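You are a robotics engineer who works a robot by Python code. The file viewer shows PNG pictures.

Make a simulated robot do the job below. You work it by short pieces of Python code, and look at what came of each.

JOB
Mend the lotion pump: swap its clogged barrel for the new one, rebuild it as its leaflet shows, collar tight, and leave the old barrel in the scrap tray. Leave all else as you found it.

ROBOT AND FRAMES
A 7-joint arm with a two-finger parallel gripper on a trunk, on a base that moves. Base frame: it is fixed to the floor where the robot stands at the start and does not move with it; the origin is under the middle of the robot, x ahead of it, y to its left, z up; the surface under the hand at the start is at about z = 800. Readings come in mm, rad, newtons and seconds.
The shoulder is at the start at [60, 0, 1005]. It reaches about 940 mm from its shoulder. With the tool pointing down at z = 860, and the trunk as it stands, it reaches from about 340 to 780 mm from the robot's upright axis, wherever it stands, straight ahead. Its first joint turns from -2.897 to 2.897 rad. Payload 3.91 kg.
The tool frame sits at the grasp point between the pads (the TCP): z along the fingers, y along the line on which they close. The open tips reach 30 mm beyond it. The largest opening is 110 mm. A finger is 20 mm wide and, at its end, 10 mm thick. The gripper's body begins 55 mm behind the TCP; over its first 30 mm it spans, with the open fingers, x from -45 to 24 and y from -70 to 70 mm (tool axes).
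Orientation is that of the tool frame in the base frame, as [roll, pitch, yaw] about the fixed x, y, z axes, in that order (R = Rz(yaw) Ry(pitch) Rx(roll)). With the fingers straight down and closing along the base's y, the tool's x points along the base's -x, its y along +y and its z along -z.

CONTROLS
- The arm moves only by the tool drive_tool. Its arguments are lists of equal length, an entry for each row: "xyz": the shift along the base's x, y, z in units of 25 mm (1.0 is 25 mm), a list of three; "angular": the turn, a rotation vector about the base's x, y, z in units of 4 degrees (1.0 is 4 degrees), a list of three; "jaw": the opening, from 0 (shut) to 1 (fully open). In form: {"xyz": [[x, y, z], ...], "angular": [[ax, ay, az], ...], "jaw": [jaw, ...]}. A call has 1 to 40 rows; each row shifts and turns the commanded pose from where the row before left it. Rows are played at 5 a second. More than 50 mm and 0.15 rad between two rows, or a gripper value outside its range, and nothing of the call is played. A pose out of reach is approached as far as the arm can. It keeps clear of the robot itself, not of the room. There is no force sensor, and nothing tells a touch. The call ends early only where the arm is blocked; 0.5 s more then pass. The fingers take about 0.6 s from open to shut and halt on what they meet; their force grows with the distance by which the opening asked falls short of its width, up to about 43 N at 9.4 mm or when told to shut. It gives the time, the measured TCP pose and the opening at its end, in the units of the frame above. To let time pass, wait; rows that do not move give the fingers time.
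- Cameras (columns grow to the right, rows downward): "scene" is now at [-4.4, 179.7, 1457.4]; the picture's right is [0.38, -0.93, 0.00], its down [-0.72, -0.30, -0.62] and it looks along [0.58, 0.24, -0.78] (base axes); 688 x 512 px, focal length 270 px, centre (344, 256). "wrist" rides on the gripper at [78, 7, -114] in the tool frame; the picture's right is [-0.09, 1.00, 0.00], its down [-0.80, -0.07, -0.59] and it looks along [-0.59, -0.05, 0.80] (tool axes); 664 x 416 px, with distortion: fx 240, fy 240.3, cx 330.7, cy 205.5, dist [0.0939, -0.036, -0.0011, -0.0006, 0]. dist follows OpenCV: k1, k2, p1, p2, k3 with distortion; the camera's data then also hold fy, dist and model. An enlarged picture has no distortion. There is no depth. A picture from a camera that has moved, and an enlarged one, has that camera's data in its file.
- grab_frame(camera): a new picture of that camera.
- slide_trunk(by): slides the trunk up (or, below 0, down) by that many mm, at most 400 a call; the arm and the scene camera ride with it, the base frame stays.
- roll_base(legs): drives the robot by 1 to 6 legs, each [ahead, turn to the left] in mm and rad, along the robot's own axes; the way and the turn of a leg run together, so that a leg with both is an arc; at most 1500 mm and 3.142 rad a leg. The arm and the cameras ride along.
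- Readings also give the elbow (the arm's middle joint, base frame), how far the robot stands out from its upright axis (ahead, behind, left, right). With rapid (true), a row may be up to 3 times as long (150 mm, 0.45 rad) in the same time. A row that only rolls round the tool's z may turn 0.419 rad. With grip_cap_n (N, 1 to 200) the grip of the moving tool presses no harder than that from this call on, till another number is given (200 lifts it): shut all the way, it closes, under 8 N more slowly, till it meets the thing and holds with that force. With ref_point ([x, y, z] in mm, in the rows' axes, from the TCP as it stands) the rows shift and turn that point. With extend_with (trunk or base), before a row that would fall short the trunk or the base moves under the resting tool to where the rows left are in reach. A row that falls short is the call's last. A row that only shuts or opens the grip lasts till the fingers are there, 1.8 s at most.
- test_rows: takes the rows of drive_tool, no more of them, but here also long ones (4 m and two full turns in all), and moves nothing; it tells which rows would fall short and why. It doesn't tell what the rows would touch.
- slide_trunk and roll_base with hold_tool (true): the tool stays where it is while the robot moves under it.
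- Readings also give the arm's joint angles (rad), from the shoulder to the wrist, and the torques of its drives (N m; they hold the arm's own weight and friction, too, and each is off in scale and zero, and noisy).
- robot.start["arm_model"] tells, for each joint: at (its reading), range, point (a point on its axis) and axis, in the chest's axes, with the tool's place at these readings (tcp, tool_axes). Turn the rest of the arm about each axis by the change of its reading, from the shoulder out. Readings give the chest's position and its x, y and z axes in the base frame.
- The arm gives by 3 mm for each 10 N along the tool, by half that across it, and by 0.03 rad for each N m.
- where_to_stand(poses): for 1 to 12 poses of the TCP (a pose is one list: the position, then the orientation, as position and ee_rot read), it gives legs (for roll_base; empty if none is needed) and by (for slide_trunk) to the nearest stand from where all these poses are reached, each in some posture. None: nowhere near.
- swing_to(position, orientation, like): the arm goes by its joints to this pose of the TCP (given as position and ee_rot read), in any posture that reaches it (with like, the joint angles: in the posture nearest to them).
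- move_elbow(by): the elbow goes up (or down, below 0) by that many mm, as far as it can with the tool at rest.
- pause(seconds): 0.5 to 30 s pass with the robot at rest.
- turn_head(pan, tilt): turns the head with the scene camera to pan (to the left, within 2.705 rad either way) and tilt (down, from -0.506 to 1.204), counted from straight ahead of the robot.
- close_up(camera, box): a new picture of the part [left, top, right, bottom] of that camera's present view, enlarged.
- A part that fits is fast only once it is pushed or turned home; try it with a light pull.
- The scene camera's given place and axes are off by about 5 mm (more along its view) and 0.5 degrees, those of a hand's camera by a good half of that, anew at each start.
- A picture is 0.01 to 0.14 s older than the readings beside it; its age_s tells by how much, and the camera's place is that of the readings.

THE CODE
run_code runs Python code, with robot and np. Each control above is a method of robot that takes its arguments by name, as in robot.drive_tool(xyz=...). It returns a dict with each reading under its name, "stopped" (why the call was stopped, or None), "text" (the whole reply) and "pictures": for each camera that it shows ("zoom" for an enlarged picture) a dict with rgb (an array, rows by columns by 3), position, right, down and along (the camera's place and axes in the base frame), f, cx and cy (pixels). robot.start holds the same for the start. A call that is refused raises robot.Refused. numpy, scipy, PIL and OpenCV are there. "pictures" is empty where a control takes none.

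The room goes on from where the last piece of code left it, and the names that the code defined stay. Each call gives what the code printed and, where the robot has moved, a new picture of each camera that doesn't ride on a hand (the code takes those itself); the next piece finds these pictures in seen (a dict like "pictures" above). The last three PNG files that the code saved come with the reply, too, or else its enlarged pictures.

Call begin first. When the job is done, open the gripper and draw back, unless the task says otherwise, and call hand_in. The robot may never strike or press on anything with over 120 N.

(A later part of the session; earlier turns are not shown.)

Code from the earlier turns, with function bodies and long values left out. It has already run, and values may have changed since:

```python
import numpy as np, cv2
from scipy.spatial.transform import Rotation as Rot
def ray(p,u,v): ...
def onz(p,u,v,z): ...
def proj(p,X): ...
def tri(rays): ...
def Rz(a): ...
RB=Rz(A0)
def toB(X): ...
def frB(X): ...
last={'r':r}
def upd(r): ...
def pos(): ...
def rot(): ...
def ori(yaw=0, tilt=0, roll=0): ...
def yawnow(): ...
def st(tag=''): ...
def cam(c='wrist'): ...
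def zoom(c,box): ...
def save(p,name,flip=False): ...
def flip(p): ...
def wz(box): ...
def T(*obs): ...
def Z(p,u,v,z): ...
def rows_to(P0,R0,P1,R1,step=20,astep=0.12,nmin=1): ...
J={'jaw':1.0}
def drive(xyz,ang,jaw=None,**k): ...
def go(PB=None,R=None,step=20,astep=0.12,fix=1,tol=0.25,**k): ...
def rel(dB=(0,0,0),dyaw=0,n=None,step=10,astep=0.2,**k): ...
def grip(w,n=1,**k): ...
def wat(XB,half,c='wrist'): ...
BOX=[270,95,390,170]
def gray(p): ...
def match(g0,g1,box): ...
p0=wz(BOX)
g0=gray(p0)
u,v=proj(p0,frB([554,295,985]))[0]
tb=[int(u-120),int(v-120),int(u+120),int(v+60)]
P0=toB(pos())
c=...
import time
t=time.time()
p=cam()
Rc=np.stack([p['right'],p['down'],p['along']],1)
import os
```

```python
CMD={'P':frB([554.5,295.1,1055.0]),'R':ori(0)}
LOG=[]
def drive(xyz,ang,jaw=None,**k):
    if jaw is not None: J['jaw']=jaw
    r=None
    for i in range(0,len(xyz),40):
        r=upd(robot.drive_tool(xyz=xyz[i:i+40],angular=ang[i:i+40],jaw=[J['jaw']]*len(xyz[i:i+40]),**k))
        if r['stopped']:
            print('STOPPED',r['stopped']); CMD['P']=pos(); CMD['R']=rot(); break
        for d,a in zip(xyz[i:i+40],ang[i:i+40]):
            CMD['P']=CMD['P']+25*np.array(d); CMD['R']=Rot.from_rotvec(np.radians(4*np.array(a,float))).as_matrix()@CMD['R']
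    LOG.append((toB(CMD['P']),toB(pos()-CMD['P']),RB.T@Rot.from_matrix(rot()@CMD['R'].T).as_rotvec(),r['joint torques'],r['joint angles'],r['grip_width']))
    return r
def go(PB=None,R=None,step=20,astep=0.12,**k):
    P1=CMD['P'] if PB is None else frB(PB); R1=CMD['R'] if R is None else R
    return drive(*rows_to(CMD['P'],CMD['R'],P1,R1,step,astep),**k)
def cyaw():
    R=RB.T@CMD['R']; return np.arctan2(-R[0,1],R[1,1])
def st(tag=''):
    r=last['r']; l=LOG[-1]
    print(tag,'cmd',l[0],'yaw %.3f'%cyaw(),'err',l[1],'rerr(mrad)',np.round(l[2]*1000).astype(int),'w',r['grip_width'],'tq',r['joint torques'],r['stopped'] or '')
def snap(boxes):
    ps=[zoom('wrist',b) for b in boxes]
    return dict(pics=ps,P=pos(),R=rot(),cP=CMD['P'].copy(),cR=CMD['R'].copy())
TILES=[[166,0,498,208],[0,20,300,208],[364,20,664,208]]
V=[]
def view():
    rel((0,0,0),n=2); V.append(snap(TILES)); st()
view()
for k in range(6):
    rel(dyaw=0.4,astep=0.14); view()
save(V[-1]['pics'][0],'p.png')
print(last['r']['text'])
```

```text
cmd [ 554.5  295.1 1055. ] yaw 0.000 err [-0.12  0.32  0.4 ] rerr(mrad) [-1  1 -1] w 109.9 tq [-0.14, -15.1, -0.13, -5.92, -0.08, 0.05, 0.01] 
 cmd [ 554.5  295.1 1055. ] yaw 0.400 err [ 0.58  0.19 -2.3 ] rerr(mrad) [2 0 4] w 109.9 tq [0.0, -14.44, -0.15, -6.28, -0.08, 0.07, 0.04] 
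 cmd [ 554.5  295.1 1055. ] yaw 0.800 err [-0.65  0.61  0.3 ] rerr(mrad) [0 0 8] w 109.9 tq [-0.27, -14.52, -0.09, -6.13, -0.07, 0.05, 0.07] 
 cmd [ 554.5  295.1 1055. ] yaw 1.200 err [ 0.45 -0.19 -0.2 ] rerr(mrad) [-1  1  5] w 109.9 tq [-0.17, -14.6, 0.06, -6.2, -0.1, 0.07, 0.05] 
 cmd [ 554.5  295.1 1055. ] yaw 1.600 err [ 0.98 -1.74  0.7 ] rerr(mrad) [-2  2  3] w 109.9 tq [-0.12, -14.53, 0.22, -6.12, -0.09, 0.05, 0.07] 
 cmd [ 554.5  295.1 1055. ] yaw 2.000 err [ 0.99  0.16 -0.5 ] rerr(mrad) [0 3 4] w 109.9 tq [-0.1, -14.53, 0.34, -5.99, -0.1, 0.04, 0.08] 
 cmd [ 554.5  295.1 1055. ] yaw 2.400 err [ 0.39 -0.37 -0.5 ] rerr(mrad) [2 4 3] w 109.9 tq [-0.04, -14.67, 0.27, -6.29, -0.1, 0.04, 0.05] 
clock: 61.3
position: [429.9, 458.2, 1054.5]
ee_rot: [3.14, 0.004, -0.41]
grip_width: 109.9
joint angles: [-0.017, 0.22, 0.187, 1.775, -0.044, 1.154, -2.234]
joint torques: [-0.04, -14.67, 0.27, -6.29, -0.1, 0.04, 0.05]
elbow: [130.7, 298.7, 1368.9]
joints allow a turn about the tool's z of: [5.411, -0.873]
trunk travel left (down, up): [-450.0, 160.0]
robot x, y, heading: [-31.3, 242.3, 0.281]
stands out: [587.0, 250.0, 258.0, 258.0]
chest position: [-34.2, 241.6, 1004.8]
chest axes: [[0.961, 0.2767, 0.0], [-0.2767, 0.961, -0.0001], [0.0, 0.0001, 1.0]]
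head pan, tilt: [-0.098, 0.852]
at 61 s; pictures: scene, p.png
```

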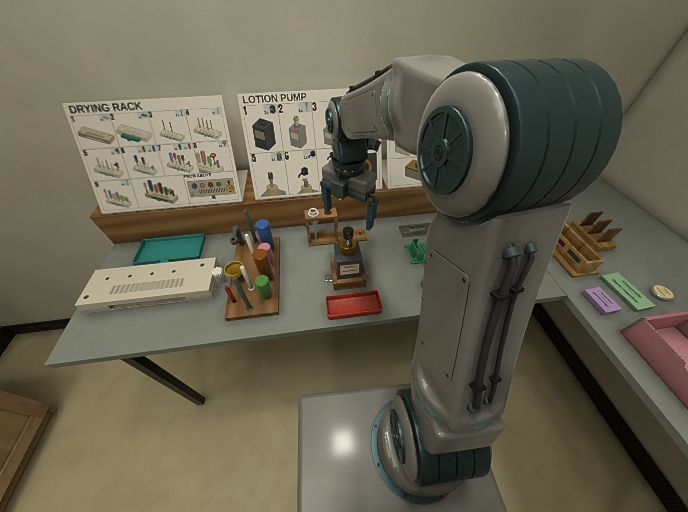

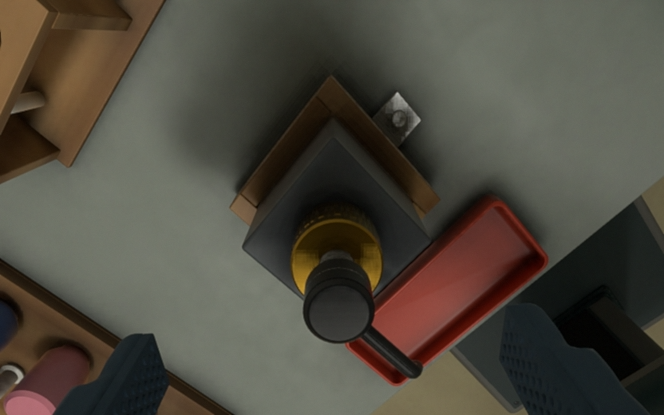

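```python
rel(dyaw=-2.4,astep=0.2); view()
for k in range(6):
    rel(dyaw=-0.4,astep=0.14); view()
rel(dyaw=2.4,astep=0.2)
for P in [(600,295,1060),(650,295,1050),(700,295,1040),(720,350,1030),(720,250,1020),(640,220,1040),(560,220,1050),(490,260,1060),(490,340,1060),(560,370,1070),(554.5,295,1100),(554.5,295,1040)]:
    go(P,ori(0)); view()
save(V[17]['pics'][0],'p.png',True);save(V[18]['pics'][0],'q.png',True);save(V[21]['pics'][0],'r.png',True)
```

```text
cmd [ 554.5  295.1 1055. ] yaw 0.000 err [ 0.16 -0.4  -0.3 ] rerr(mrad) [ 1 -2  6] w 109.9 tq [0.05, -14.44, 0.04, -5.9, -0.08, 0.07, -0.03] 
 cmd [ 554.5  295.1 1055. ] yaw -0.400 err [-0.09 -0.21  0.  ] rerr(mrad) [-3 -4  6] w 109.9 tq [-0.06, -14.75, -0.15, -6.06, -0.06, 0.06, -0.01] 
 cmd [ 554.5  295.1 1055. ] yaw -0.800 err [ 0.1   0.04 -0.4 ] rerr(mrad) [-4  0  4] w 109.9 tq [0.01, -14.67, -0.17, -6.12, -0.1, 0.05, -0.01] 
 cmd [ 554.5  295.1 1055. ] yaw -1.200 err [-0.99  1.15 -1.3 ] rerr(mrad) [-3  0  4] w 109.9 tq [0.16, -14.64, -0.45, -5.97, -0.09, 0.05, -0.02] 
 cmd [ 554.5  295.1 1055. ] yaw -1.600 err [ 0.13 -0.82  0.4 ] rerr(mrad) [-3  3  4] w 109.9 tq [0.02, -14.32, -0.66, -6.35, -0.08, 0.08, -0.03] 
 cmd [ 554.5  295.1 1055. ] yaw -2.000 err [ 0.29 -0.66  0.2 ] rerr(mrad) [-2  4  7] w 109.9 tq [0.18, -14.27, -0.63, -5.96, -0.07, 0.04, -0.02] 
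 cmd [ 554.5  295.1 1055. ] yaw -2.400 err [0.01 0.07 0.2 ] rerr(mrad) [0 5 3] w 109.9 tq [-0.11, -14.19, -0.78, -5.91, -0.09, 0.01, -0.02] 
 cmd [ 600.  295. 1060.] yaw 0.000 err [-0.74  0.   -0.1 ] rerr(mrad) [-2 -5 -1] w 109.9 tq [-0.18, -17.18, -0.18, -5.84, -0.08, 0.0, 0.03] 
 cmd [ 650.  295. 1050.] yaw 0.000 err [ 0.32 -1.47 -0.5 ] rerr(mrad) [-2 -5 -1] w 109.9 tq [-0.23, -19.72, -0.5, -6.16, -0.11, 0.05, 0.01] 
 cmd [ 700.  295. 1040.] yaw 0.000 err [ 0.8 -0.  -0.3] rerr(mrad) [-2 -5 -1] w 109.9 tq [-0.13, -22.19, -0.37, -6.08, -0.09, -0.01, 0.02] 
 cmd [ 720.  350. 1030.] yaw 0.000 err [-0.4   0.07 -1.4 ] rerr(mrad) [-2 -5 -1] w 109.9 tq [-0.04, -23.52, -0.53, -6.26, -0.07, 0.04, 0.0] 
 cmd [ 720.  250. 1020.] yaw 0.000 err [-0.41 -1.79  1.2 ] rerr(mrad) [-2 -5 -1] w 109.9 tq [-0.25, -22.67, -0.55, -6.15, -0.07, 0.06, 0.0] 
 cmd [ 640.  220. 1040.] yaw 0.000 err [-0.83  0.94 -0.9 ] rerr(mrad) [-2 -4  1] w 109.9 tq [-0.16, -18.16, -0.56, -6.38, -0.09, 0.1, 0.03] 
 cmd [ 560.  220. 1050.] yaw 0.000 err [ 0.92 -0.46  0.4 ] rerr(mrad) [-2 -4 -1] w 109.9 tq [-0.19, -14.33, -0.05, -6.36, -0.09, 0.07, 0.05] 
 cmd [ 490.  260. 1060.] yaw 0.000 err [-0.89 -0.41 -0.2 ] rerr(mrad) [-3 -6 -1] w 109.9 tq [0.15, -10.51, 0.18, -6.08, -0.06, 0.08, 0.02] 
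 cmd [ 490.  340. 1060.] yaw 0.000 err [1.05 0.19 0.3 ] rerr(mrad) [-3 -6 -1] w 109.9 tq [0.07, -12.11, -0.04, -5.85, -0.05, 0.07, -0.03] 
 cmd [ 560.  370. 1070.] yaw 0.000 err [0.53 0.99 1.6 ] rerr(mrad) [-3 -6 -1] w 109.9 tq [-0.02, -15.77, -0.02, -5.95, -0.05, 0.02, 0.03] 
 cmd [ 554.5  295.  1100. ] yaw 0.000 err [-1.03  0.21 -0.7 ] rerr(mrad) [-1 -7  1] w 109.9 tq [-0.35, -13.72, 0.06, -6.55, -0.12, 0.05, 0.05] 
 cmd [ 554.5  295.  1040. ] yaw 0.000 err [ 0.47 -1.89  0.3 ] rerr(mrad) [-1 -7  1] w 109.9 tq [-0.06, -15.03, 0.12, -6.1, -0.07, 0.08, 0.03]
at 98 s; pictures: scene, p.png, q.png, r.png
```

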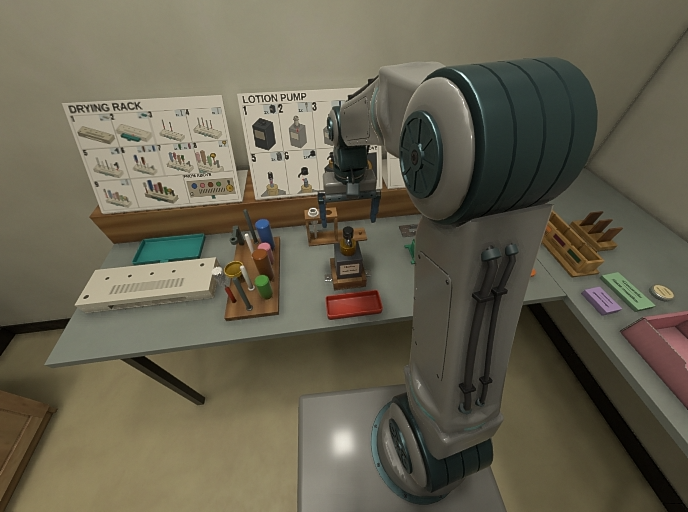

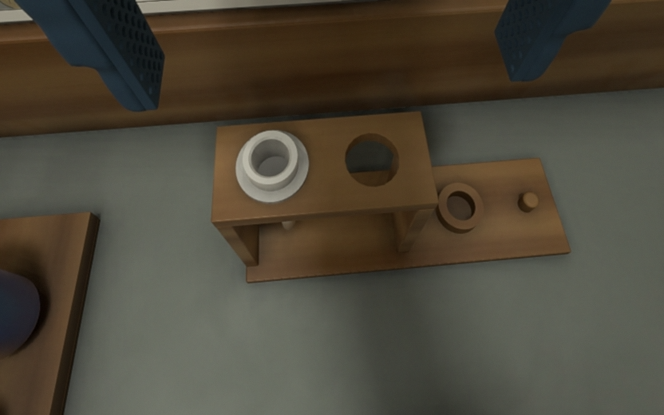

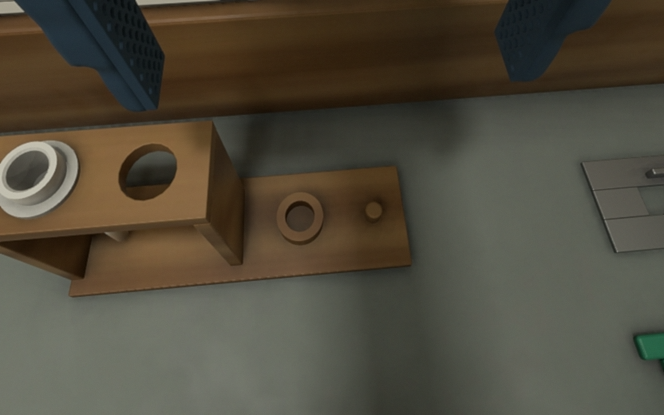

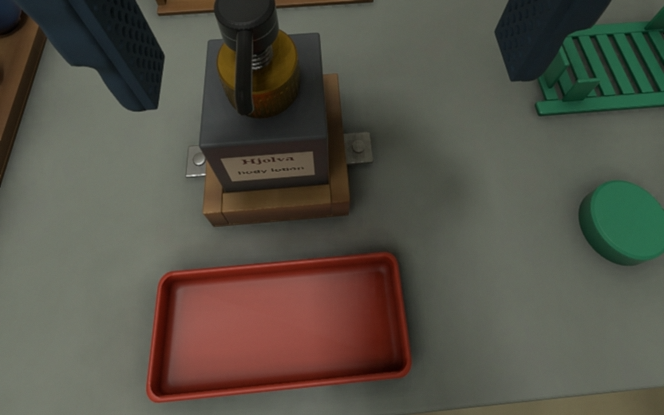

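```python
from scipy.optimize import least_squares
from scipy.sparse import lil_matrix
def camR(p):
    M=np.stack([p['right'],p['down'],p['along']],1); U,_,Vt=np.linalg.svd(M); return U@Vt
# nominal mount
Rs=[v['R'].T@camR(v['pics'][0]) for v in V]
RC0=Rot.from_matrix(Rs).mean().as_matrix()
print('rot scatter mrad',np.std([Rot.from_matrix(R@RC0.T).as_rotvec() for R in Rs],0)*1000)
ts=np.array([v['R'].T@(v['pics'][0]['position']-v['P']) for v in V]); TC0=ts.mean(0); print(TC0,ts.std(0))
sift=cv2.SIFT_create(contrastThreshold=0.008,edgeThreshold=8)
# finger mask per tile: low variance between views
masks=[]
for k in range(3):
    stck=np.stack([gray(v['pics'][k]) for v in V]); sd=cv2.GaussianBlur(stck.std(0),(0,0),2); mean=stck.mean(0)
    m=((sd<9)&(mean<62)).astype(np.uint8); m=cv2.dilate(m,np.ones((21,21),np.uint8)); masks.append(((1-m)*255).astype(np.uint8))
save(np.concatenate(masks,0),'m.png')
for v in V:
    xs=[];ds=[]
    for k,p in enumerate(v['pics']):
        g=cv2.cvtColor(p['rgb'],cv2.COLOR_RGB2GRAY)
        kp,d=sift.detectAndCompute(g,masks[k])
        if not kp: continue
        uv=np.array([q.pt for q in kp])-0.25
        xs.append((uv-[p['cx'],p['cy']])/p['f']); ds.append(np.sqrt(d/d.sum(1,keepdims=True)))
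    v['x']=np.concatenate(xs); v['d']=np.concatenate(ds).astype(np.float32)
print([len(v['x']) for v in V])
```

```text
rot scatter mrad [0.97 1.49 1.66]
[  78.      6.59 -113.24] [0.61 1.17 0.89]
[1154, 1251, 748, 691, 751, 918, 864, 1158, 874, 884, 949, 816, 878, 766, 1109, 989, 724, 790, 682, 1115, 1282, 1057, 1376, 1411, 1316, 1086]
at 98 s; pictures: m.png
```

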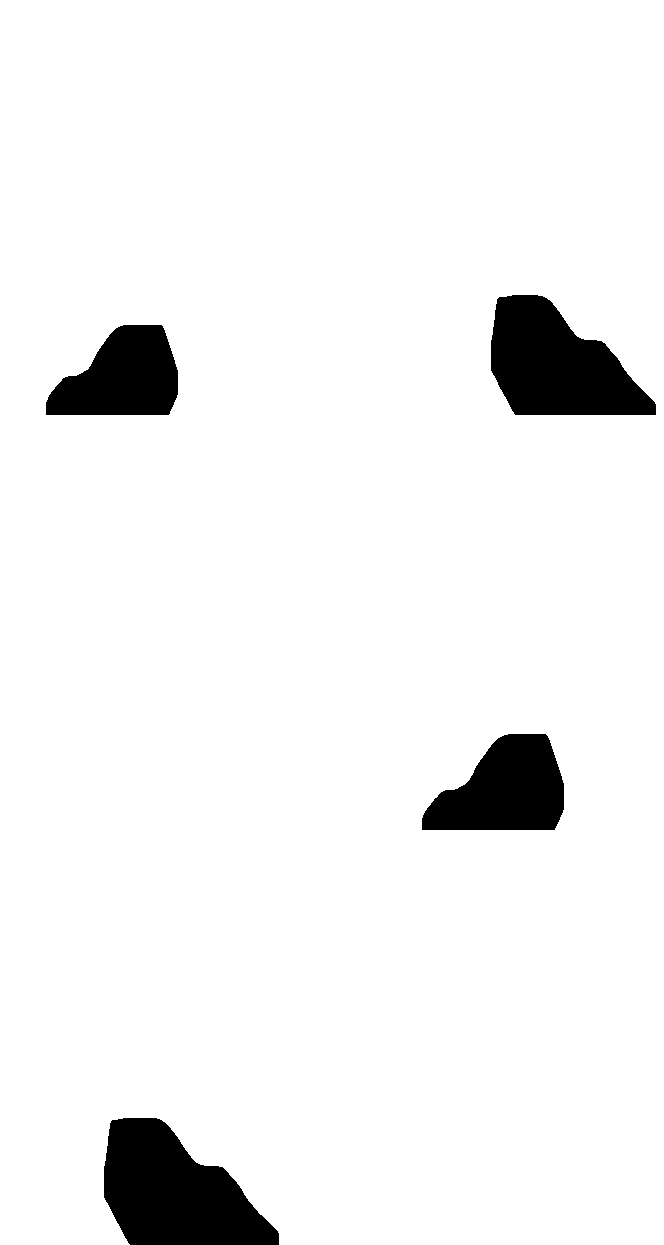

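```python
def prior(v):
    p=v['pics'][0]; Rc=camR(p)@RC0.T
    R=Rot.from_matrix([v['R'],Rc]).mean().as_matrix()
    P=(v['P']+(p['position']-R@TC0)+1.3*v['cP'])/3.3
    return RB.T@R, toB(P)
for v in V: v['R0'],v['P0']=prior(v)
def camof(R,P,RC,TC): return R@RC,P+R@TC
bf=cv2.BFMatcher()
def pairm(a,b,RC,TC,thr,key=('R0','P0')):
    Ra,Pa=camof(a[key[0]],a[key[1]],RC,TC); Rb,Pb_=camof(b[key[0]],b[key[1]],RC,TC)
    ms=bf.knnMatch(a['d'],b['d'],k=2)
    ij=np.array([(m.queryIdx,m.trainIdx) for m,n in ms if m.distance<0.8*n.distance and m.distance<0.45])
    if len(ij)==0: return []
    da=np.c_[a['x'][ij[:,0]],np.ones(len(ij))]@Ra.T; db=np.c_[b['x'][ij[:,1]],np.ones(len(ij))]@Rb.T
    da/=np.linalg.norm(da,axis=1)[:,None]; db/=np.linalg.norm(db,axis=1)[:,None]
    w=Pb_-Pa
    if np.linalg.norm(w)<10:
        ok=np.linalg.norm(da-db,axis=1)<0.02; return ij[ok]
    c=(da*db).sum(1); s=(da@w-c*(db@w))/(1-c*c+1e-9); t=(c*(da@w)-db@w)/(1-c*c+1e-9)
    Xa=Pa+da*s[:,None]; Xb=Pb_+db*t[:,None]
    ok=(np.linalg.norm(Xa-Xb,axis=1)<thr)&(s>100)&(Xa[:,2]>770)&(Xa[:,2]<1060)&(Xa[:,0]>375)&(Xa[:,0]<900)
    return ij[ok]
def tracks(RC,TC,thr,key=('R0','P0')):
    par={}
    def f(x):
        while par.setdefault(x,x)!=x: par[x]=par[par[x]]; x=par[x]
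        return x
    for i in range(len(V)):
        for j in range(i+1,len(V)):
            for a,b in pairm(V[i],V[j],RC,TC,thr,key): par[f((i,a))]=f((j,b))
    tr={}
    for x in list(par): tr.setdefault(f(x),[]).append(x)
    out=[]
    for t in tr.values():
        if len({i for i,_ in t})<3: continue
        rays=[]
        for i,a in t:
            R,P=camof(V[i][key[0]],V[i][key[1]],RC,TC); d=R@np.r_[V[i]['x'][a],1]; rays.append((P,d/np.linalg.norm(d)))
        if np.ptp([r_[0] for r_ in rays],axis=0).max()<30: continue
        X,e=tri(rays)
        if max(e)<thr*1.2 and 770<X[2]<1060: out.append((X,t))
    return out
t0=time.time(); TR=tracks(RC0,TC0,4.0); print(len(TR),sum(len(t) for _,t in TR),time.time()-t0)
def BA(TR,RC,TC,key=('R0','P0'),iters=25,sig=0.001):
    n=len(V); X=np.array([x for x,_ in TR])
    oi=np.array([i for _,t in TR for i,a in t]); oj=np.array([j for j,(_,t) in enumerate(TR) for _ in t]); ox=np.array([V[i]['x'][a] for _,t in TR for i,a in t])
    R=np.array([v[key[0]] for v in V]); P=np.array([v[key[1]] for v in V]); R0=np.array([v['R0'] for v in V]); P0=np.array([v['P0'] for v in V])
    def sk(a):
        M=np.zeros(a.shape[:-1]+(3,3)); M[...,0,1]=-a[...,2];M[...,0,2]=a[...,1];M[...,1,0]=a[...,2];M[...,1,2]=-a[...,0];M[...,2,0]=-a[...,1];M[...,2,1]=a[...,0]; return M
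    import scipy.sparse as sp, scipy.sparse.linalg as sl
    m=len(oi); N=6*n+6+3*len(X)
    for it in range(iters):
        dW=X[oj]-P[oi]; xt=np.einsum('nji,nj->ni',R[oi],dW); xc=(xt-TC)@RC
        res=(xc[:,:2]/xc[:,2:]-ox)/sig; e=np.linalg.norm(res,axis=1); s=3 if it<5 else 1.0
        w=1/np.sqrt(1+(e/s)**2)
        Jp=np.zeros((m,2,3)); Jp[:,0,0]=Jp[:,1,1]=1/xc[:,2]; Jp[:,:,2]=-xc[:,:2]/xc[:,2:]**2; Jp*=(w/sig)[:,None,None]
        JX=Jp@np.einsum('ji,nkj->nik',RC,R[oi]); JR=JX@sk(dW); JT=-Jp@RC.T; JC=Jp@sk(xc)
        vals=np.concatenate([JR,-JX,JC,JT,JX],2)
        cols=np.concatenate([6*oi[:,None]+np.arange(6),np.tile(6*n+np.arange(6),(m,1)),6*n+6+3*oj[:,None]+np.arange(3)],1)
        A=sp.coo_matrix((vals.ravel(),(np.repeat(np.arange(2*m),15),np.repeat(cols,2,0).ravel())),shape=(2*m,N)).tocsr()
        b=(res*w[:,None]).ravel()
        pw=np.r_[np.tile([1/0.001]*3+[1/0.45]*3,n),[1/0.005]*3,[1/3.]*3,np.zeros(3*len(X))+1e-3]
        pr=np.r_[np.c_[Rot.from_matrix(R@R0.transpose(0,2,1)).as_rotvec(),P-P0].ravel(),Rot.from_matrix(RC0.T@RC).as_rotvec(),TC-TC0,np.zeros(3*len(X))]
        H=(A.T@A+sp.diags(pw**2)).tocsc(); dx=-sl.spsolve(H,A.T@b+pw**2*pr)
        d=dx[:6*n].reshape(n,6); R=Rot.from_rotvec(d[:,:3]).as_matrix()@R; P=P+d[:,3:]
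        RC=RC@Rot.from_rotvec(dx[6*n:6*n+3]).as_matrix(); TC=TC+dx[6*n+3:6*n+6]; X=X+dx[6*n+6:].reshape(-1,3)
    E=np.zeros((N,6)); E[6*n:6*n+6]=np.eye(6); C=sl.splu(H).solve(E)[6*n:6*n+6]
    print('med err',np.median(e),'TC',TC,'dRC mrad',Rot.from_matrix(RC0.T@RC).as_rotvec()*1000,'sd',np.sqrt(np.diag(C))*[1e3,1e3,1e3,1,1,1])
    print('pose dev',(P-P0).std(0),Rot.from_matrix(R@R0.transpose(0,2,1)).as_rotvec().std(0)*1000)
    for v,r_,p_ in zip(V,R,P): v['R1'],v['P1']=r_,p_
    return RC,TC,X,(oi,oj,e)
RC,TC,XM,ob=BA(TR,RC0,TC0)
TR=tracks(RC,TC,1.2,('R1','P1')); print(len(TR))
RC,TC,XM,ob=BA(TR,RC,TC,('R1','P1'))
print(np.bincount(ob[0]))
print(np.histogram(XM[:,2],bins=np.arange(790,830,1.0))[0])
```

```text
896 5094 20.47407031059265
med err 0.8212026408680817 TC [  79.84    6.9  -112.87] dRC mrad [ 0.33  0.94 -1.64] sd [0.5  0.88 1.15 0.22 0.18 2.98]
pose dev [0.27 0.27 0.34] [0.59 0.51 0.62]
673
med err 0.5977816866335554 TC [  80.06    7.06 -112.92] dRC mrad [-0.26  0.53 -1.89] sd [0.52 0.89 1.16 0.23 0.18 2.98]
pose dev [0.27 0.25 0.33] [0.61 0.52 0.66]
[374 176  63  51  62  55  36 368 130  76  61  51  71  54 260 161 100  69  90 138 163 101 110 158 332 275]
[ 1  1  0  1  3  5  2 11  6 10  8 17 26 30 39 36 41 50 22 12 12 12  5  9 14  5  9 13  8 11  5 11  7  8  4  3  1  8  5]
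at 98 s; pictures: none, as the robot has not moved
```

```python
go([554.5,295,1075],ori(0))
FG={}
for w in (60,30,0):
    grip(w); rel((0,0,0),n=2); st(); FG[w]=wz([230,130,430,255]); save(FG[w],'f%d.png'%w)
    print(FG[w]['f'],FG[w]['cx'],FG[w]['cy'])
```

```text
cmd [ 554.5  295.  1075. ] yaw 0.000 err [-0.51 -2.29 -0.4 ] rerr(mrad) [-2 -4  4] w 60.3 tq [-0.05, -14.44, -0.05, -6.13, -0.1, 0.06, 0.01] 
803.5 329.1 164.0
 cmd [ 554.5  295.  1075. ] yaw 0.000 err [-0.48 -2.2  -0.5 ] rerr(mrad) [-4 -4  4] w 30.2 tq [-0.02, -14.32, 0.01, -6.06, -0.07, 0.04, 0.03] 
803.5 329.1 164.0
 cmd [ 554.5  295.  1075. ] yaw 0.000 err [-0.48 -1.88  1.3 ] rerr(mrad) [-4 -4  4] w 0.0 tq [0.02, -14.33, -0.05, -6.07, -0.07, 0.05, 0.0] 
803.5 329.1 164.0
at 103 s; pictures: scene, f60.png, f30.png, f0.png
```

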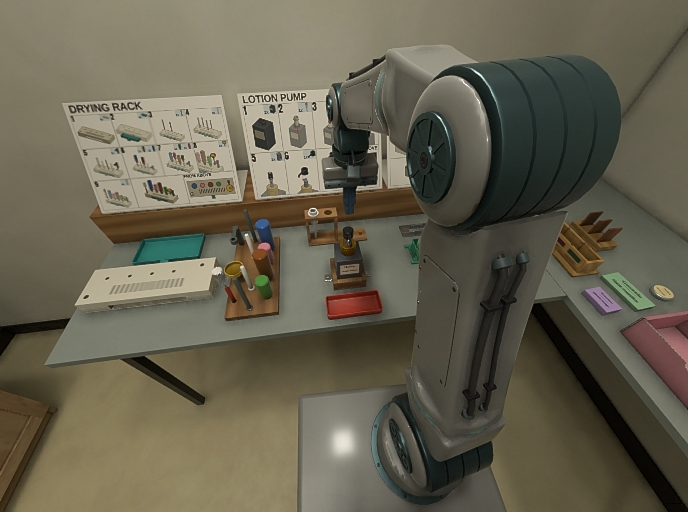

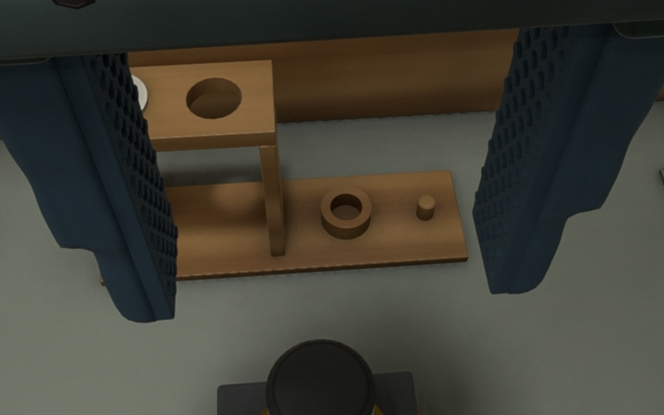

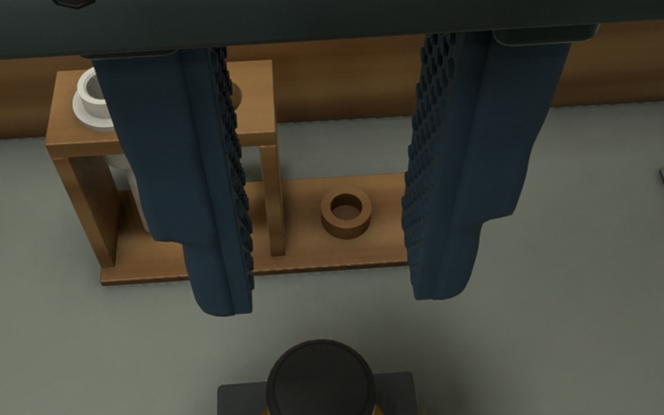

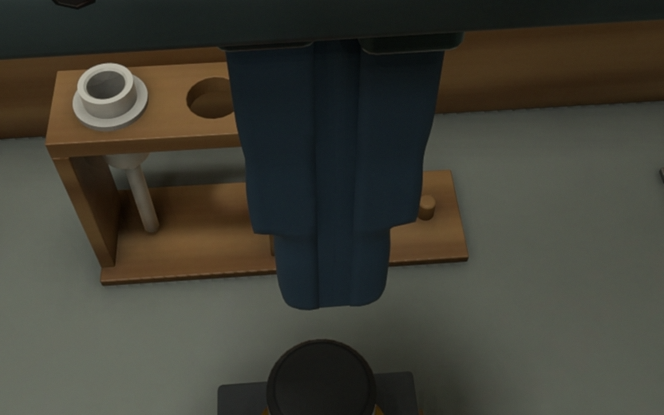

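```python
def flip(p):
    q=dict(p); h,w=p['rgb'].shape[:2]
    q['rgb']=np.ascontiguousarray(p['rgb'][::-1,::-1]); q['right']=-np.array(p['right']); q['down']=-np.array(p['down'])
    q['cx']=w-1-p['cx']; q['cy']=h-1-p['cy']; q['s']=-1; return q
def placed(p,R,P):
    "picture with the calibrated camera, for tool pose R,P (bench frame; identity gives tool frame)"
    q=dict(p); s=p.get('s',1); M=R@RC
    q['position']=P+R@TC; q['right']=s*M[:,0]; q['down']=s*M[:,1]; q['along']=M[:,2]; return q
def intool(p): return placed(p,np.eye(3),np.zeros(3))
for w in FG: FG[w]['s']=-1
def TT(*obs):
    X,e=tri([ray(p,u,v) for p,u,v in obs]); return X,np.round(e,2)
def fing(w): return placed(FG[w],np.eye(3),np.zeros(3))
w110=flip(V[0]['pics'][0])
for sgn,obs in [(1,[(60,173,318),(30,251,312)]),(-1,[(60,491,292),(30,416,298)])]:
    o=[(placed(FG[w],np.eye(3),np.array([0,-sgn*ww/2,0])),u,v) for (w,u,v),ww in zip(obs,(60.3,30.2))]
    o.append((placed(w110,np.eye(3),np.array([0,-sgn*109.9/2,0])),*((157,108) if sgn>0 else (511,80))))
    print(TT(*o))
print(onz(fing(0),337,306,30))
for z in (0,10,20,30): print(z,proj(fing(60),[[10,30,z],[-10,30,z],[10,-30,z],[-10,-30,z]]).round().tolist())
```

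```text
(array([ 9.27,  0.94, 29.56]), array([0.02, 0.04, 0.06]))
(array([ 9.51, -1.01, 28.7 ]), array([0.12, 0.07, 0.05]))
[ 9.26 -0.74 30.  ]
0 [[151.0, 242.0], [156.0, 145.0], [513.0, 215.0], [489.0, 123.0]]
10 [[162.0, 271.0], [166.0, 178.0], [503.0, 246.0], [481.0, 156.0]]
20 [[171.0, 298.0], [174.0, 207.0], [494.0, 273.0], [473.0, 186.0]]
30 [[179.0, 322.0], [181.0, 234.0], [485.0, 298.0], [466.0, 213.0]]
at 103 s; pictures: none, as the robot has not moved
```

```python
grip(110)
go([440,295,1075],ori(0))
x,a=rows_to(CMD['P'],CMD['R'],frB([445,295,1015]),ori(0,0.6),20,0.1)
print(robot.test_rows(xyz=x,angular=a,jaw=[1]*len(x))['text'])
```

```text
every row is in reach
at 105 s; pictures: scene
```

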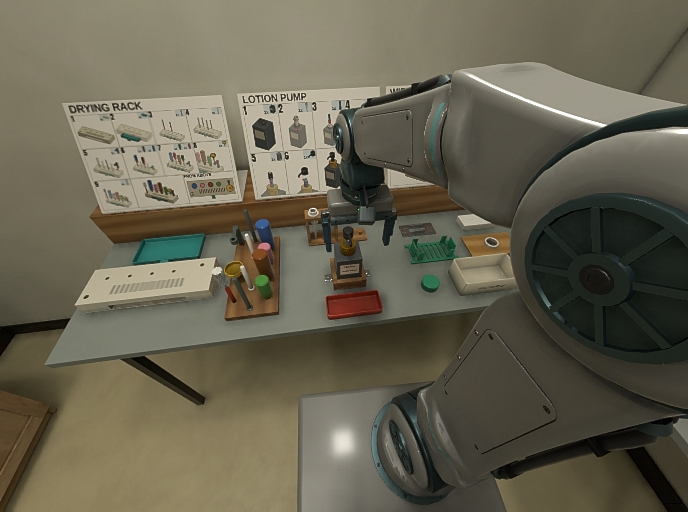

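```python
go([450,335,1015],ori(0,0.6),astep=0.1); rel(n=2); st()
def posenow(p):
    v=dict(pics=[p],P=pos(),R=rot(),cP=CMD['P']); return prior(v)
def look(XB,half):
    "zoomed wrist picture round bench point XB, upright, in bench coordinates"
    R,P=RB.T@rot(),toB(pos())
    q=placed(W0,R,P); u,v=proj(q,XB)[0]
    hw=half; hh=half*416/664; u=np.clip(u,hw,664-hw); v=np.clip(v,hh,416-hh)
    z=zoom('wrist',[u-hw,v-hh,u+hw,v+hh]); R,P=posenow(z)
    q=placed(flip(z),R,P); q['TR'],q['TP']=R,P; return q
W0=cam(); save(W0,'w.png',True)
s1=look([554,295,950],80); save(s1,'s1.png')
s2=look([720,340,870],80); save(s2,'s2.png')
```

```text
cmd [ 450.  335. 1015.] yaw 0.000 err [0.32 0.39 1.2 ] rerr(mrad) [-2 -6  0] w 109.6 tq [-0.3, -4.99, -0.52, -5.99, -0.16, -0.36, -0.02]
at 108 s; pictures: scene, w.png, s1.png, s2.png
```

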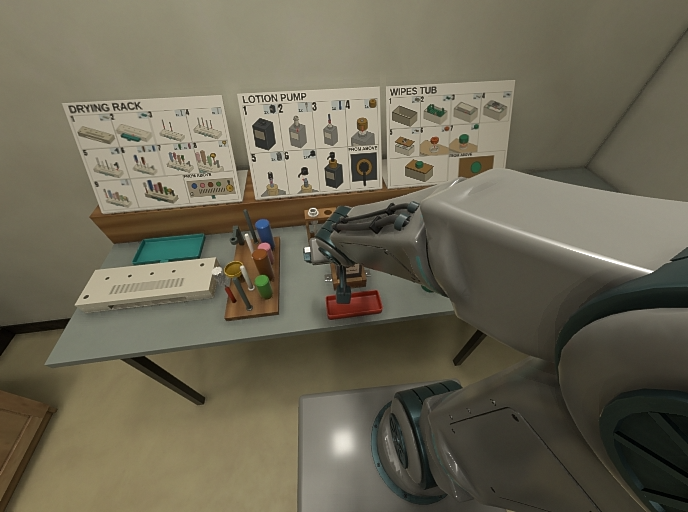

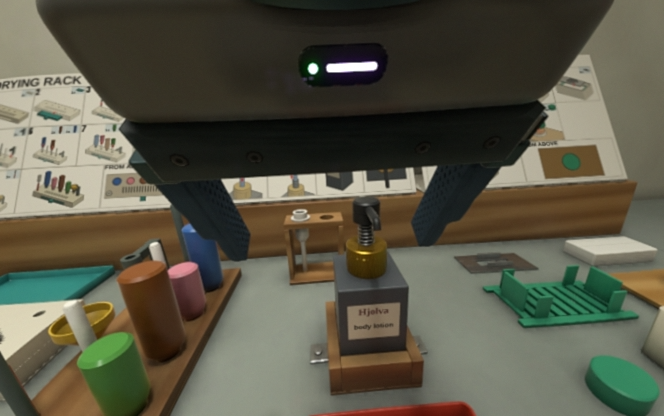

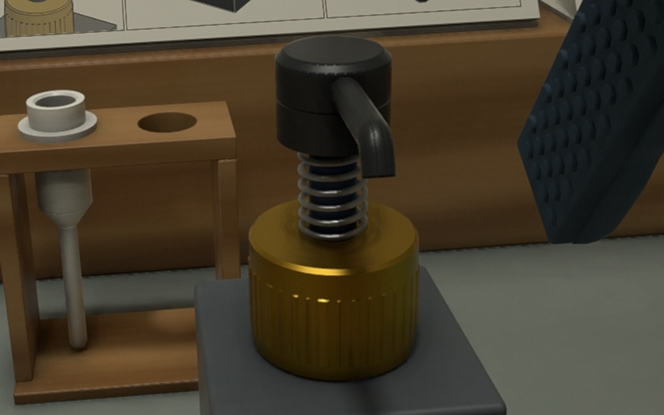

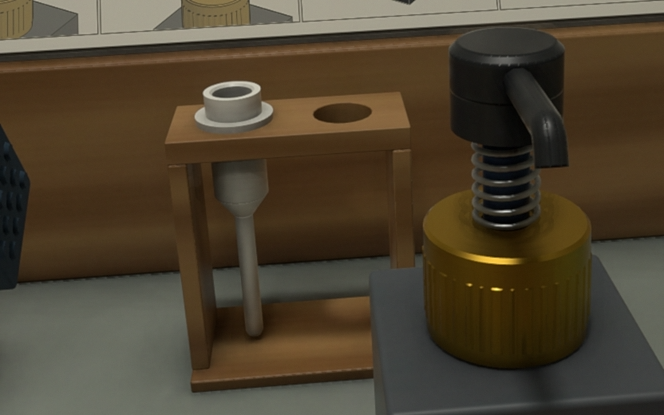

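```python
from scipy.ndimage import map_coordinates
def circ(c,angs):
    return np.stack([c[0]+c[3]*np.cos(angs),c[1]+c[3]*np.sin(angs),c[2]+0*angs],1)
def arcang(p,c,arcs,stepdeg=4):
    a0=np.arctan2(p['position'][1]-c[1],p['position'][0]-c[0])
    return a0+np.radians(np.concatenate([np.arange(a,b+0.1,stepdeg) for a,b in arcs]))
def sm(p):
    if '_sm' not in p: p['_sm']=cv2.GaussianBlur(p['rgb'].astype(np.float32),(0,0),0.9)
    return p['_sm']
def edges(p,uv,nrm,rng,pol=0,chan=None,minmag=1.5):
    im=sm(p); h,w=im.shape[:2]; s=np.arange(-rng-1,rng+1.01,0.5)
    pts=uv[:,None]+nrm[:,None]*s[None,:,None]
    val=np.stack([map_coordinates(im[...,k],[pts[...,1],pts[...,0]],order=1,mode='nearest') for k in range(3)],-1)
    g=val[:,2:]-val[:,:-2]; s=s[1:-1]
    if chan is not None: mag=g@np.array(chan,float)
    elif pol: mag=g.mean(-1)*pol
    else: mag=np.linalg.norm(g,axis=-1)/1.73
    k=mag[:,1:-1].argmax(1)+1; i=np.arange(len(k)); a,b,c=mag[i,k-1],mag[i,k],mag[i,k+1]
    off=s[k]+0.5*np.clip(0.5*(a-c)/(a-2*b+c-1e-9),-1,1)
    ok=(b>minmag)&(b>=a)&(b>=c)&(uv[:,0]>rng)&(uv[:,0]<w-rng)&(uv[:,1]>rng)&(uv[:,1]<h-rng)
    return uv+nrm*off[:,None],ok
def fitc(items,c,free=(0,1,2,3),rngs=(1.5,0.8,0.5),pol=0,chan=None,quiet=False,minmag=1.5):
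    "items: (picture, arcs); c=(x,y,z,r); rngs in mm; pol>0: brighter outside"
    c=np.array(c,float); free=list(free)
    for rg in rngs:
        obs=[]
        for p,arcs in items:
            an=arcang(p,c,arcs); uv=proj(p,circ(c,an)); t=proj(p,circ(c,an+0.01))-uv; n=np.c_[t[:,1],-t[:,0]]; n/=np.linalg.norm(n,axis=1)[:,None]
            n*=np.sign(((uv-proj(p,c[:3]))*n).sum(1))[:,None]
            sc=p['f']/((c[:3]-p['position'])@p['along'])
            e,ok=edges(p,uv,n,max(1.5,rg*sc),pol,chan,minmag); obs.append((p,an[ok],e[ok],n[ok],sc))
        def res(x):
            cc=c.copy(); cc[free]=x
            return np.concatenate([((proj(p,circ(cc,an))-e)*n).sum(1)/sc for p,an,e,n,sc in obs if len(an)])
        s=least_squares(res,c[free],loss='cauchy',f_scale=0.15); c[free]=s.x
    if not quiet: print('circle',c,'n',len(s.fun),'mad %.2f'%np.median(abs(s.fun)))
    return c
def draw(p,cs,name=None,pts=None,up=1):
    im=p['rgb'].copy()
    if up>1: im=cv2.resize(im,None,fx=up,fy=up,interpolation=cv2.INTER_CUBIC)
    cols=[(0,255,0),(255,0,255),(0,255,255),(255,255,0),(255,60,60),(255,255,255)]
    for k,c in enumerate(cs):
        for u,v in proj(p,circ(c,np.radians(np.arange(0,360,8)))):
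            cv2.circle(im,(int(round((u+.5)*up-.5)),int(round((v+.5)*up-.5))),1 if up>1 else 0,cols[k%6],-1)
    if pts is not None:
        for u,v in proj(p,pts): cv2.drawMarker(im,(int(round(u*up)),int(round(v*up))),(255,0,0),cv2.MARKER_CROSS,8)
    if name: save(im,name)
    return im
VP=[placed(flip(v['pics'][0]),v['R1'],v['P1']) for v in V]
cH=fitc([(VP[i],[(100,260)]) for i in (0,7,14,20,23,24,25,1,2,8,9)],(554,295,982,14),rngs=(2.5,1.2,0.6),pol=1)
cC=fitc([(VP[i],[(80,120),(240,280)]) for i in (0,1,2,3,4,5,6,7,8,9,10,11,12,13,21,22,25)],(554,295,938,21),rngs=(2.5,1.2,0.6),chan=(-1,0,1))
draw(s1,[cH,cC],'a.png'); draw(VP[25],[cH,cC],'b.png',up=2)
```

```text
circle [548.83 295.62 991.56  13.76] n 451 mad 0.06
circle [549.32 295.47 943.3   21.53] n 358 mad 0.13
at 108 s; pictures: a.png, b.png
```

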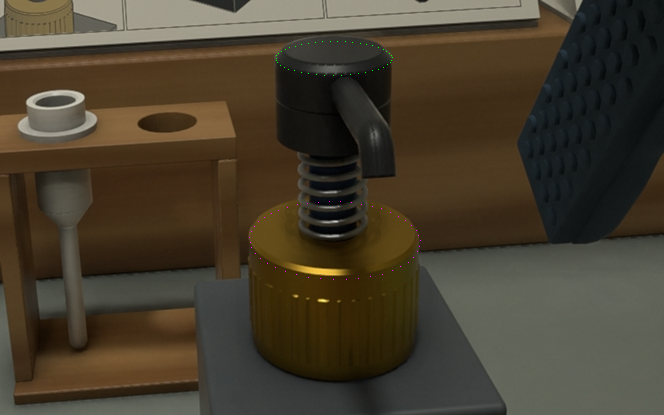

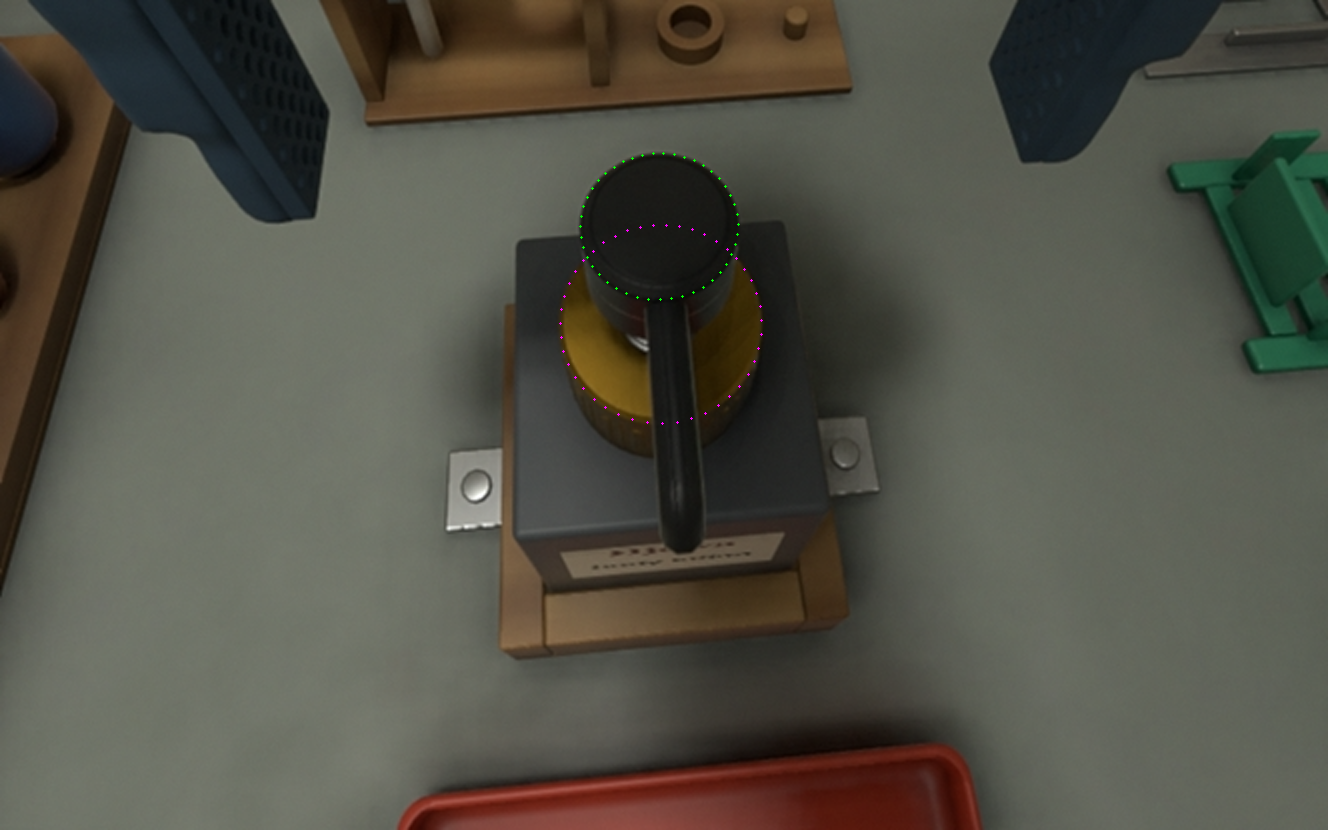

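```python
def oncyl(p,u,v,c,r,far=False):
    o,d=ray(p,u,v); a=d[:2]@d[:2]; w=o[:2]-np.array(c[:2]); b=w@d[:2]; q=b*b-a*(w@w-r*r)
    t=(-b+(1 if far else -1)*np.sqrt(max(q,0)))/a; return o+t*d
AX=np.array([549.1,295.5])
print('head bottom',oncyl(s1,320,157,AX,14),'seam',oncyl(s1,320,116,AX,14),'headtop',oncyl(s1,333,52,AX,0))
print('collar bottom',oncyl(s1,335,380,AX,21.5),'collar top edge',oncyl(s1,335,268,AX,20))
print('spring L,R',oncyl(s1,298,190,AX,0),oncyl(s1,367,190,AX,0),'spring bottom',oncyl(s1,333,242,AX,8.5))
print('nozzle tip',TT((s1,378,160),(VP[25],341,262)))
print('bottle top corners',[onz(VP[25],u/2,v/2,915) for u,v in [(516,240),(784,221),(829,512),(513,540)]])
print('barrel top',TT((s2,232,91),(VP[17],271,156),(VP[18],28,170)))
print('barrel tip',TT((s2,254,335),(VP[18],119,237)))
print('hole2',TT((s2,342,113),(VP[17],372,160),(VP[18],148,172)))
print('ring',TT((VP[25],345,10),(VP[17],461,204),(VP[18],300,214)))
print('peg',TT((VP[25],398,7),(VP[17],530,200),(VP[18],374,210)))
print('rack corner',TT((VP[25],425,45),(VP[17],570,251),(VP[18],411,264)))
for i in (15,16,19): save(VP[i],'v%d.png'%i)
```

```text
head bottom [536.36 301.31 971.19] seam [536.34 301.26 981.43] headtop [549.12 295.59 992.73]
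collar bottom [527.98 299.52 915.59] collar top edge [529.45 299.2  945.53]
spring L,R [550.55 304.27 956.6 ] [547.15 287.45 956.81] spring bottom [540.8  297.35 946.41]
nozzle tip (array([502.42, 295.96, 984.04]), array([0.16, 0.16]))
bottle top corners [array([582.66, 329.7 , 915.  ]), array([581.99, 260.79, 915.  ]), array([513.56, 261.74, 915.  ]), array([514.03, 330.02, 915.  ])]
barrel top (array([719.38, 377.14, 927.27]), array([0.39, 0.16, 0.51]))
barrel tip (array([718.09, 378.38, 809.91]), array([0.52, 0.52]))
hole2 (array([718.6 , 331.63, 914.41]), array([0.27, 0.25, 0.41]))
ring (array([719.83, 269.22, 817.6 ]), array([0.16, 0.19, 0.2 ]))
peg (array([718.48, 224.68, 817.84]), array([0.36, 0.55, 0.48]))
rack corner (array([689.6 , 204.63, 802.35]), array([0.58, 0.63, 0.06]))
at 108 s; pictures: v15.png, v16.png, v19.png
```

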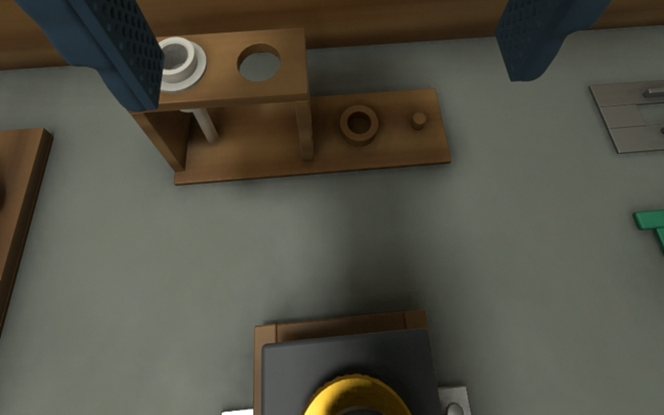

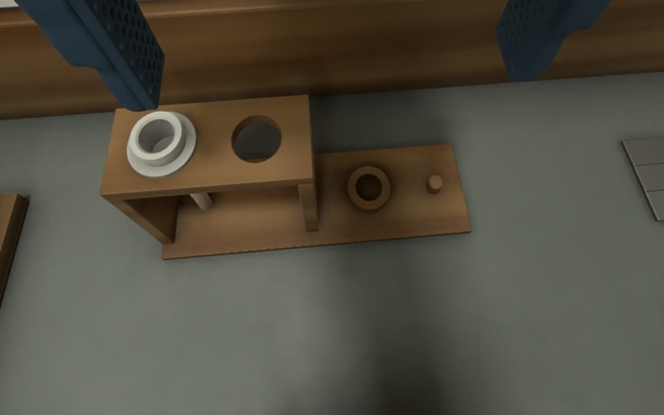

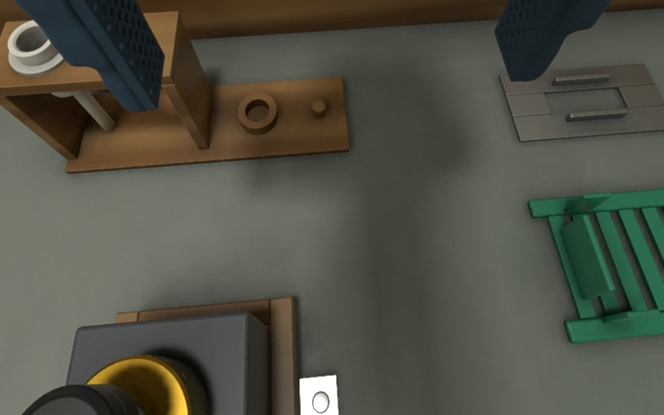

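```python
AM=robot.start['arm_model']
def jac(q):
    r=last['r']; Rw=np.eye(3); tw=np.zeros(3); pts=[];axs=[]
    for i in range(7):
        p=Rw@np.array(AM['point'][i])+tw; a=Rw@np.array(AM['axis'][i]); a/=np.linalg.norm(a); pts.append(p); axs.append(a)
        Ri=Rot.from_rotvec(a*(q[i]-AM['at'][i])).as_matrix(); Rw=Ri@Rw; tw=Ri@(tw-p)+p
    tcp=Rw@np.array(AM['tcp'])+tw; C=RB.T@np.array(r['chest axes']).T
    return np.array([np.r_[C@np.cross(a,(tcp-p)/1000),C@a] for p,a in zip(pts,axs)])
BASE={}
def tq(n=4):
    out=[]
    for i in range(n): rel(n=1); out.append(last['r']['joint torques'])
    return np.mean(out,0)
def tare(n=4): BASE['t']=tq(n)
def wrench(t=None):
    "force (N) and moment (Nm) that the tool puts on things, bench axes"
    if t is None: t=np.array(last['r']['joint torques'])
    Jm=jac(last['r']['joint angles']); w=1/np.array([.15,.25,.15,.15,.03,.03,.02])
    return np.linalg.lstsq(Jm*w[:,None],(t-BASE['t'])*w,rcond=None)[0]
def sf(tag=''):
    l=LOG[-1]; w=wrench()
    print(tag,'cmd',l[0],'yaw %.2f'%cyaw(),'err',np.round(l[1],1),'rerr',np.round(l[2]*1000).astype(int),'w',l[5],'F',np.round(w[:3],1),'M',np.round(w[3:],2),last['r']['stopped'] or '')
# static feature map
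oi,oj,oe=ob
MD=[];MX=[]
k=0
for j,(X0,t) in enumerate(TR):
    X=XM[j]; e=oe[k:k+len(t)]; k+=len(t)
    if np.median(e)>1.0: continue
    if X[2]>836 and abs(X[1]-295.5)<45 and 490<X[0]<600: continue
    if np.hypot(X[0]-719.4,X[1]-377.5)<20: continue
    for (i,a),ee in zip(t,e):
        if ee<2: MD.append(V[i]['d'][a]); MX.append(X)
MD=np.array(MD);MX=np.array(MX); print(len(MX),len(np.unique(MX,axis=0)))
def localize(v,quiet=False):
    xs=[];ds=[]
    for p in v['pics']:
        kp,d=sift.detectAndCompute(cv2.cvtColor(p['rgb'],cv2.COLOR_RGB2GRAY),None)
        if not kp: continue
        xs.append((np.array([q.pt for q in kp])-0.25-[p['cx'],p['cy']])/p['f']); ds.append(np.sqrt(d/d.sum(1,keepdims=True)))
    x=np.concatenate(xs); d=np.concatenate(ds).astype(np.float32); R0,P0=prior(v)
    def pj(X,R,P):
        xc=((X-P)@R-TC)@RC; return xc[:,:2]/xc[:,2:]
    pm=pj(MX,R0,P0); D=np.sqrt(np.maximum(0,2-2*d@MD.T)); D[np.linalg.norm(x[:,None]-pm[None],axis=2)>0.014]=9
    j=D.argmin(1); ok=D[np.arange(len(j)),j]<0.42; X=MX[j[ok]]; x=x[ok]
    def res(a):
        R=Rot.from_rotvec(a[:3]/1000).as_matrix()@R0; return (pj(X,R,P0+a[3:])-x).ravel()/0.001
    a=np.zeros(6); pw=np.r_[[1/1.1]*3,[1/0.55]*3]
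    for it in range(15):
        r0=res(a); e=np.linalg.norm(r0.reshape(-1,2),axis=1); s=3 if it<4 else 1.0; w=np.repeat(1/np.sqrt(1+(e/s)**2),2)*0.7
        Jm=np.stack([(res(a+1e-3*np.eye(6)[k])-r0)/1e-3 for k in range(6)],1)*w[:,None]
        H=Jm.T@Jm+np.diag(pw**2); a=a-np.linalg.solve(H,Jm.T@(r0*w)+pw**2*a)
    R=Rot.from_rotvec(a[:3]/1000).as_matrix()@R0; P=P0+a[3:]
    if not quiet: print('loc',P,'-cmd',P-toB(v['cP']),'rot',np.round(Rot.from_matrix(R@(RB.T@v['cR']).T).as_rotvec()*1000,1),'inl',int((e<2).sum()),'/',len(e))
    return R,P
NOW={}
def here(quiet=False):
    rel(n=2); v=snap(TILES); R,P=localize(v,quiet); NOW.update(R=R,P=P,v=v); return R,P
def lk(XB,half):
    R,P=NOW['R'],NOW['P']; u,v=proj(placed(W0,R,P),XB)[0]
    hw=half; hh=half*416/664; u=np.clip(u,hw,664-hw); v=np.clip(v,hh,416-hh)
    q=placed(flip(zoom('wrist',[u-hw,v-hh,u+hw,v+hh])),R,P); q['TR'],q['TP']=R,P; return q
go([470,300,1075],ori(0),astep=0.1)
go([549.1,295.5,1045],ori(0)); grip(50); here()
p=lk([549,295.5,975],60); c=fitc([(p,[(100,260)])],cH,free=(0,1),pol=1); draw(p,[c],'a.png')
```

```text
2331 470
loc [ 549.13  294.94 1046.09] -cmd [ 0.03 -0.56  1.09] rot [0.7 0.6 6.4] inl 143 / 213
circle [549.1  295.65 991.56  13.76] n 41 mad 0.03
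at 112 s; pictures: scene, a.png
```

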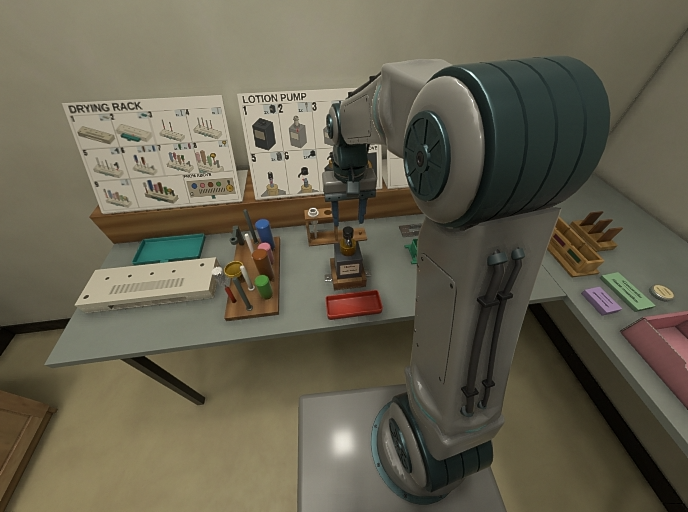

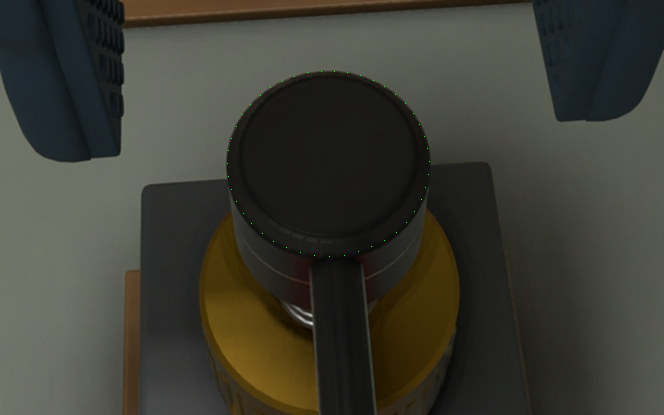

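```python
go([549.0,295.7,1003],step=10); here(); tare(); sf('open')
REF={}
p=lk([549,295.5,970],70); REF['head_open']=p; c=fitc([(p,[(100,260)])],cH,free=(0,1),pol=1); draw(p,[c],'a.png')
grip(32); grip(0,grip_cap_n=35); rel(n=3); sf('shut'); here()
p=lk([549,295.5,970],70); REF['head_shut']=p; c=fitc([(p,[(130,230)])],cH,free=(0,1),pol=1); draw(p,[c],'b.png')
```

```text
loc [ 547.95  295.09 1003.41] -cmd [-1.05 -0.61  0.41] rot [0.3 0.8 5.7] inl 78 / 139
open cmd [ 549.   295.7 1003. ] yaw 0.00 err [-1.3 -0.2  0.9] rerr [1 0 7] w 49.8 F [-0.6 -0.  -0.1] M [ 0.   -0.12 -0.01] 
circle [549.08 295.75 991.56  13.76] n 41 mad 0.06
shut cmd [ 549.   295.7 1003. ] yaw 0.00 err [-1.2 -0.   0.7] rerr [1 0 7] w 27.1 F [ 0.5 -0.1  0.2] M [0.05 0.1  0.02] 
loc [ 547.93  295.36 1003.3 ] -cmd [-1.07 -0.34  0.3 ] rot [-0.2  0.9  6.2] inl 92 / 155
circle [548.94 295.19 991.56  13.76] n 26 mad 0.04
at 118 s; pictures: scene, a.png, b.png
```

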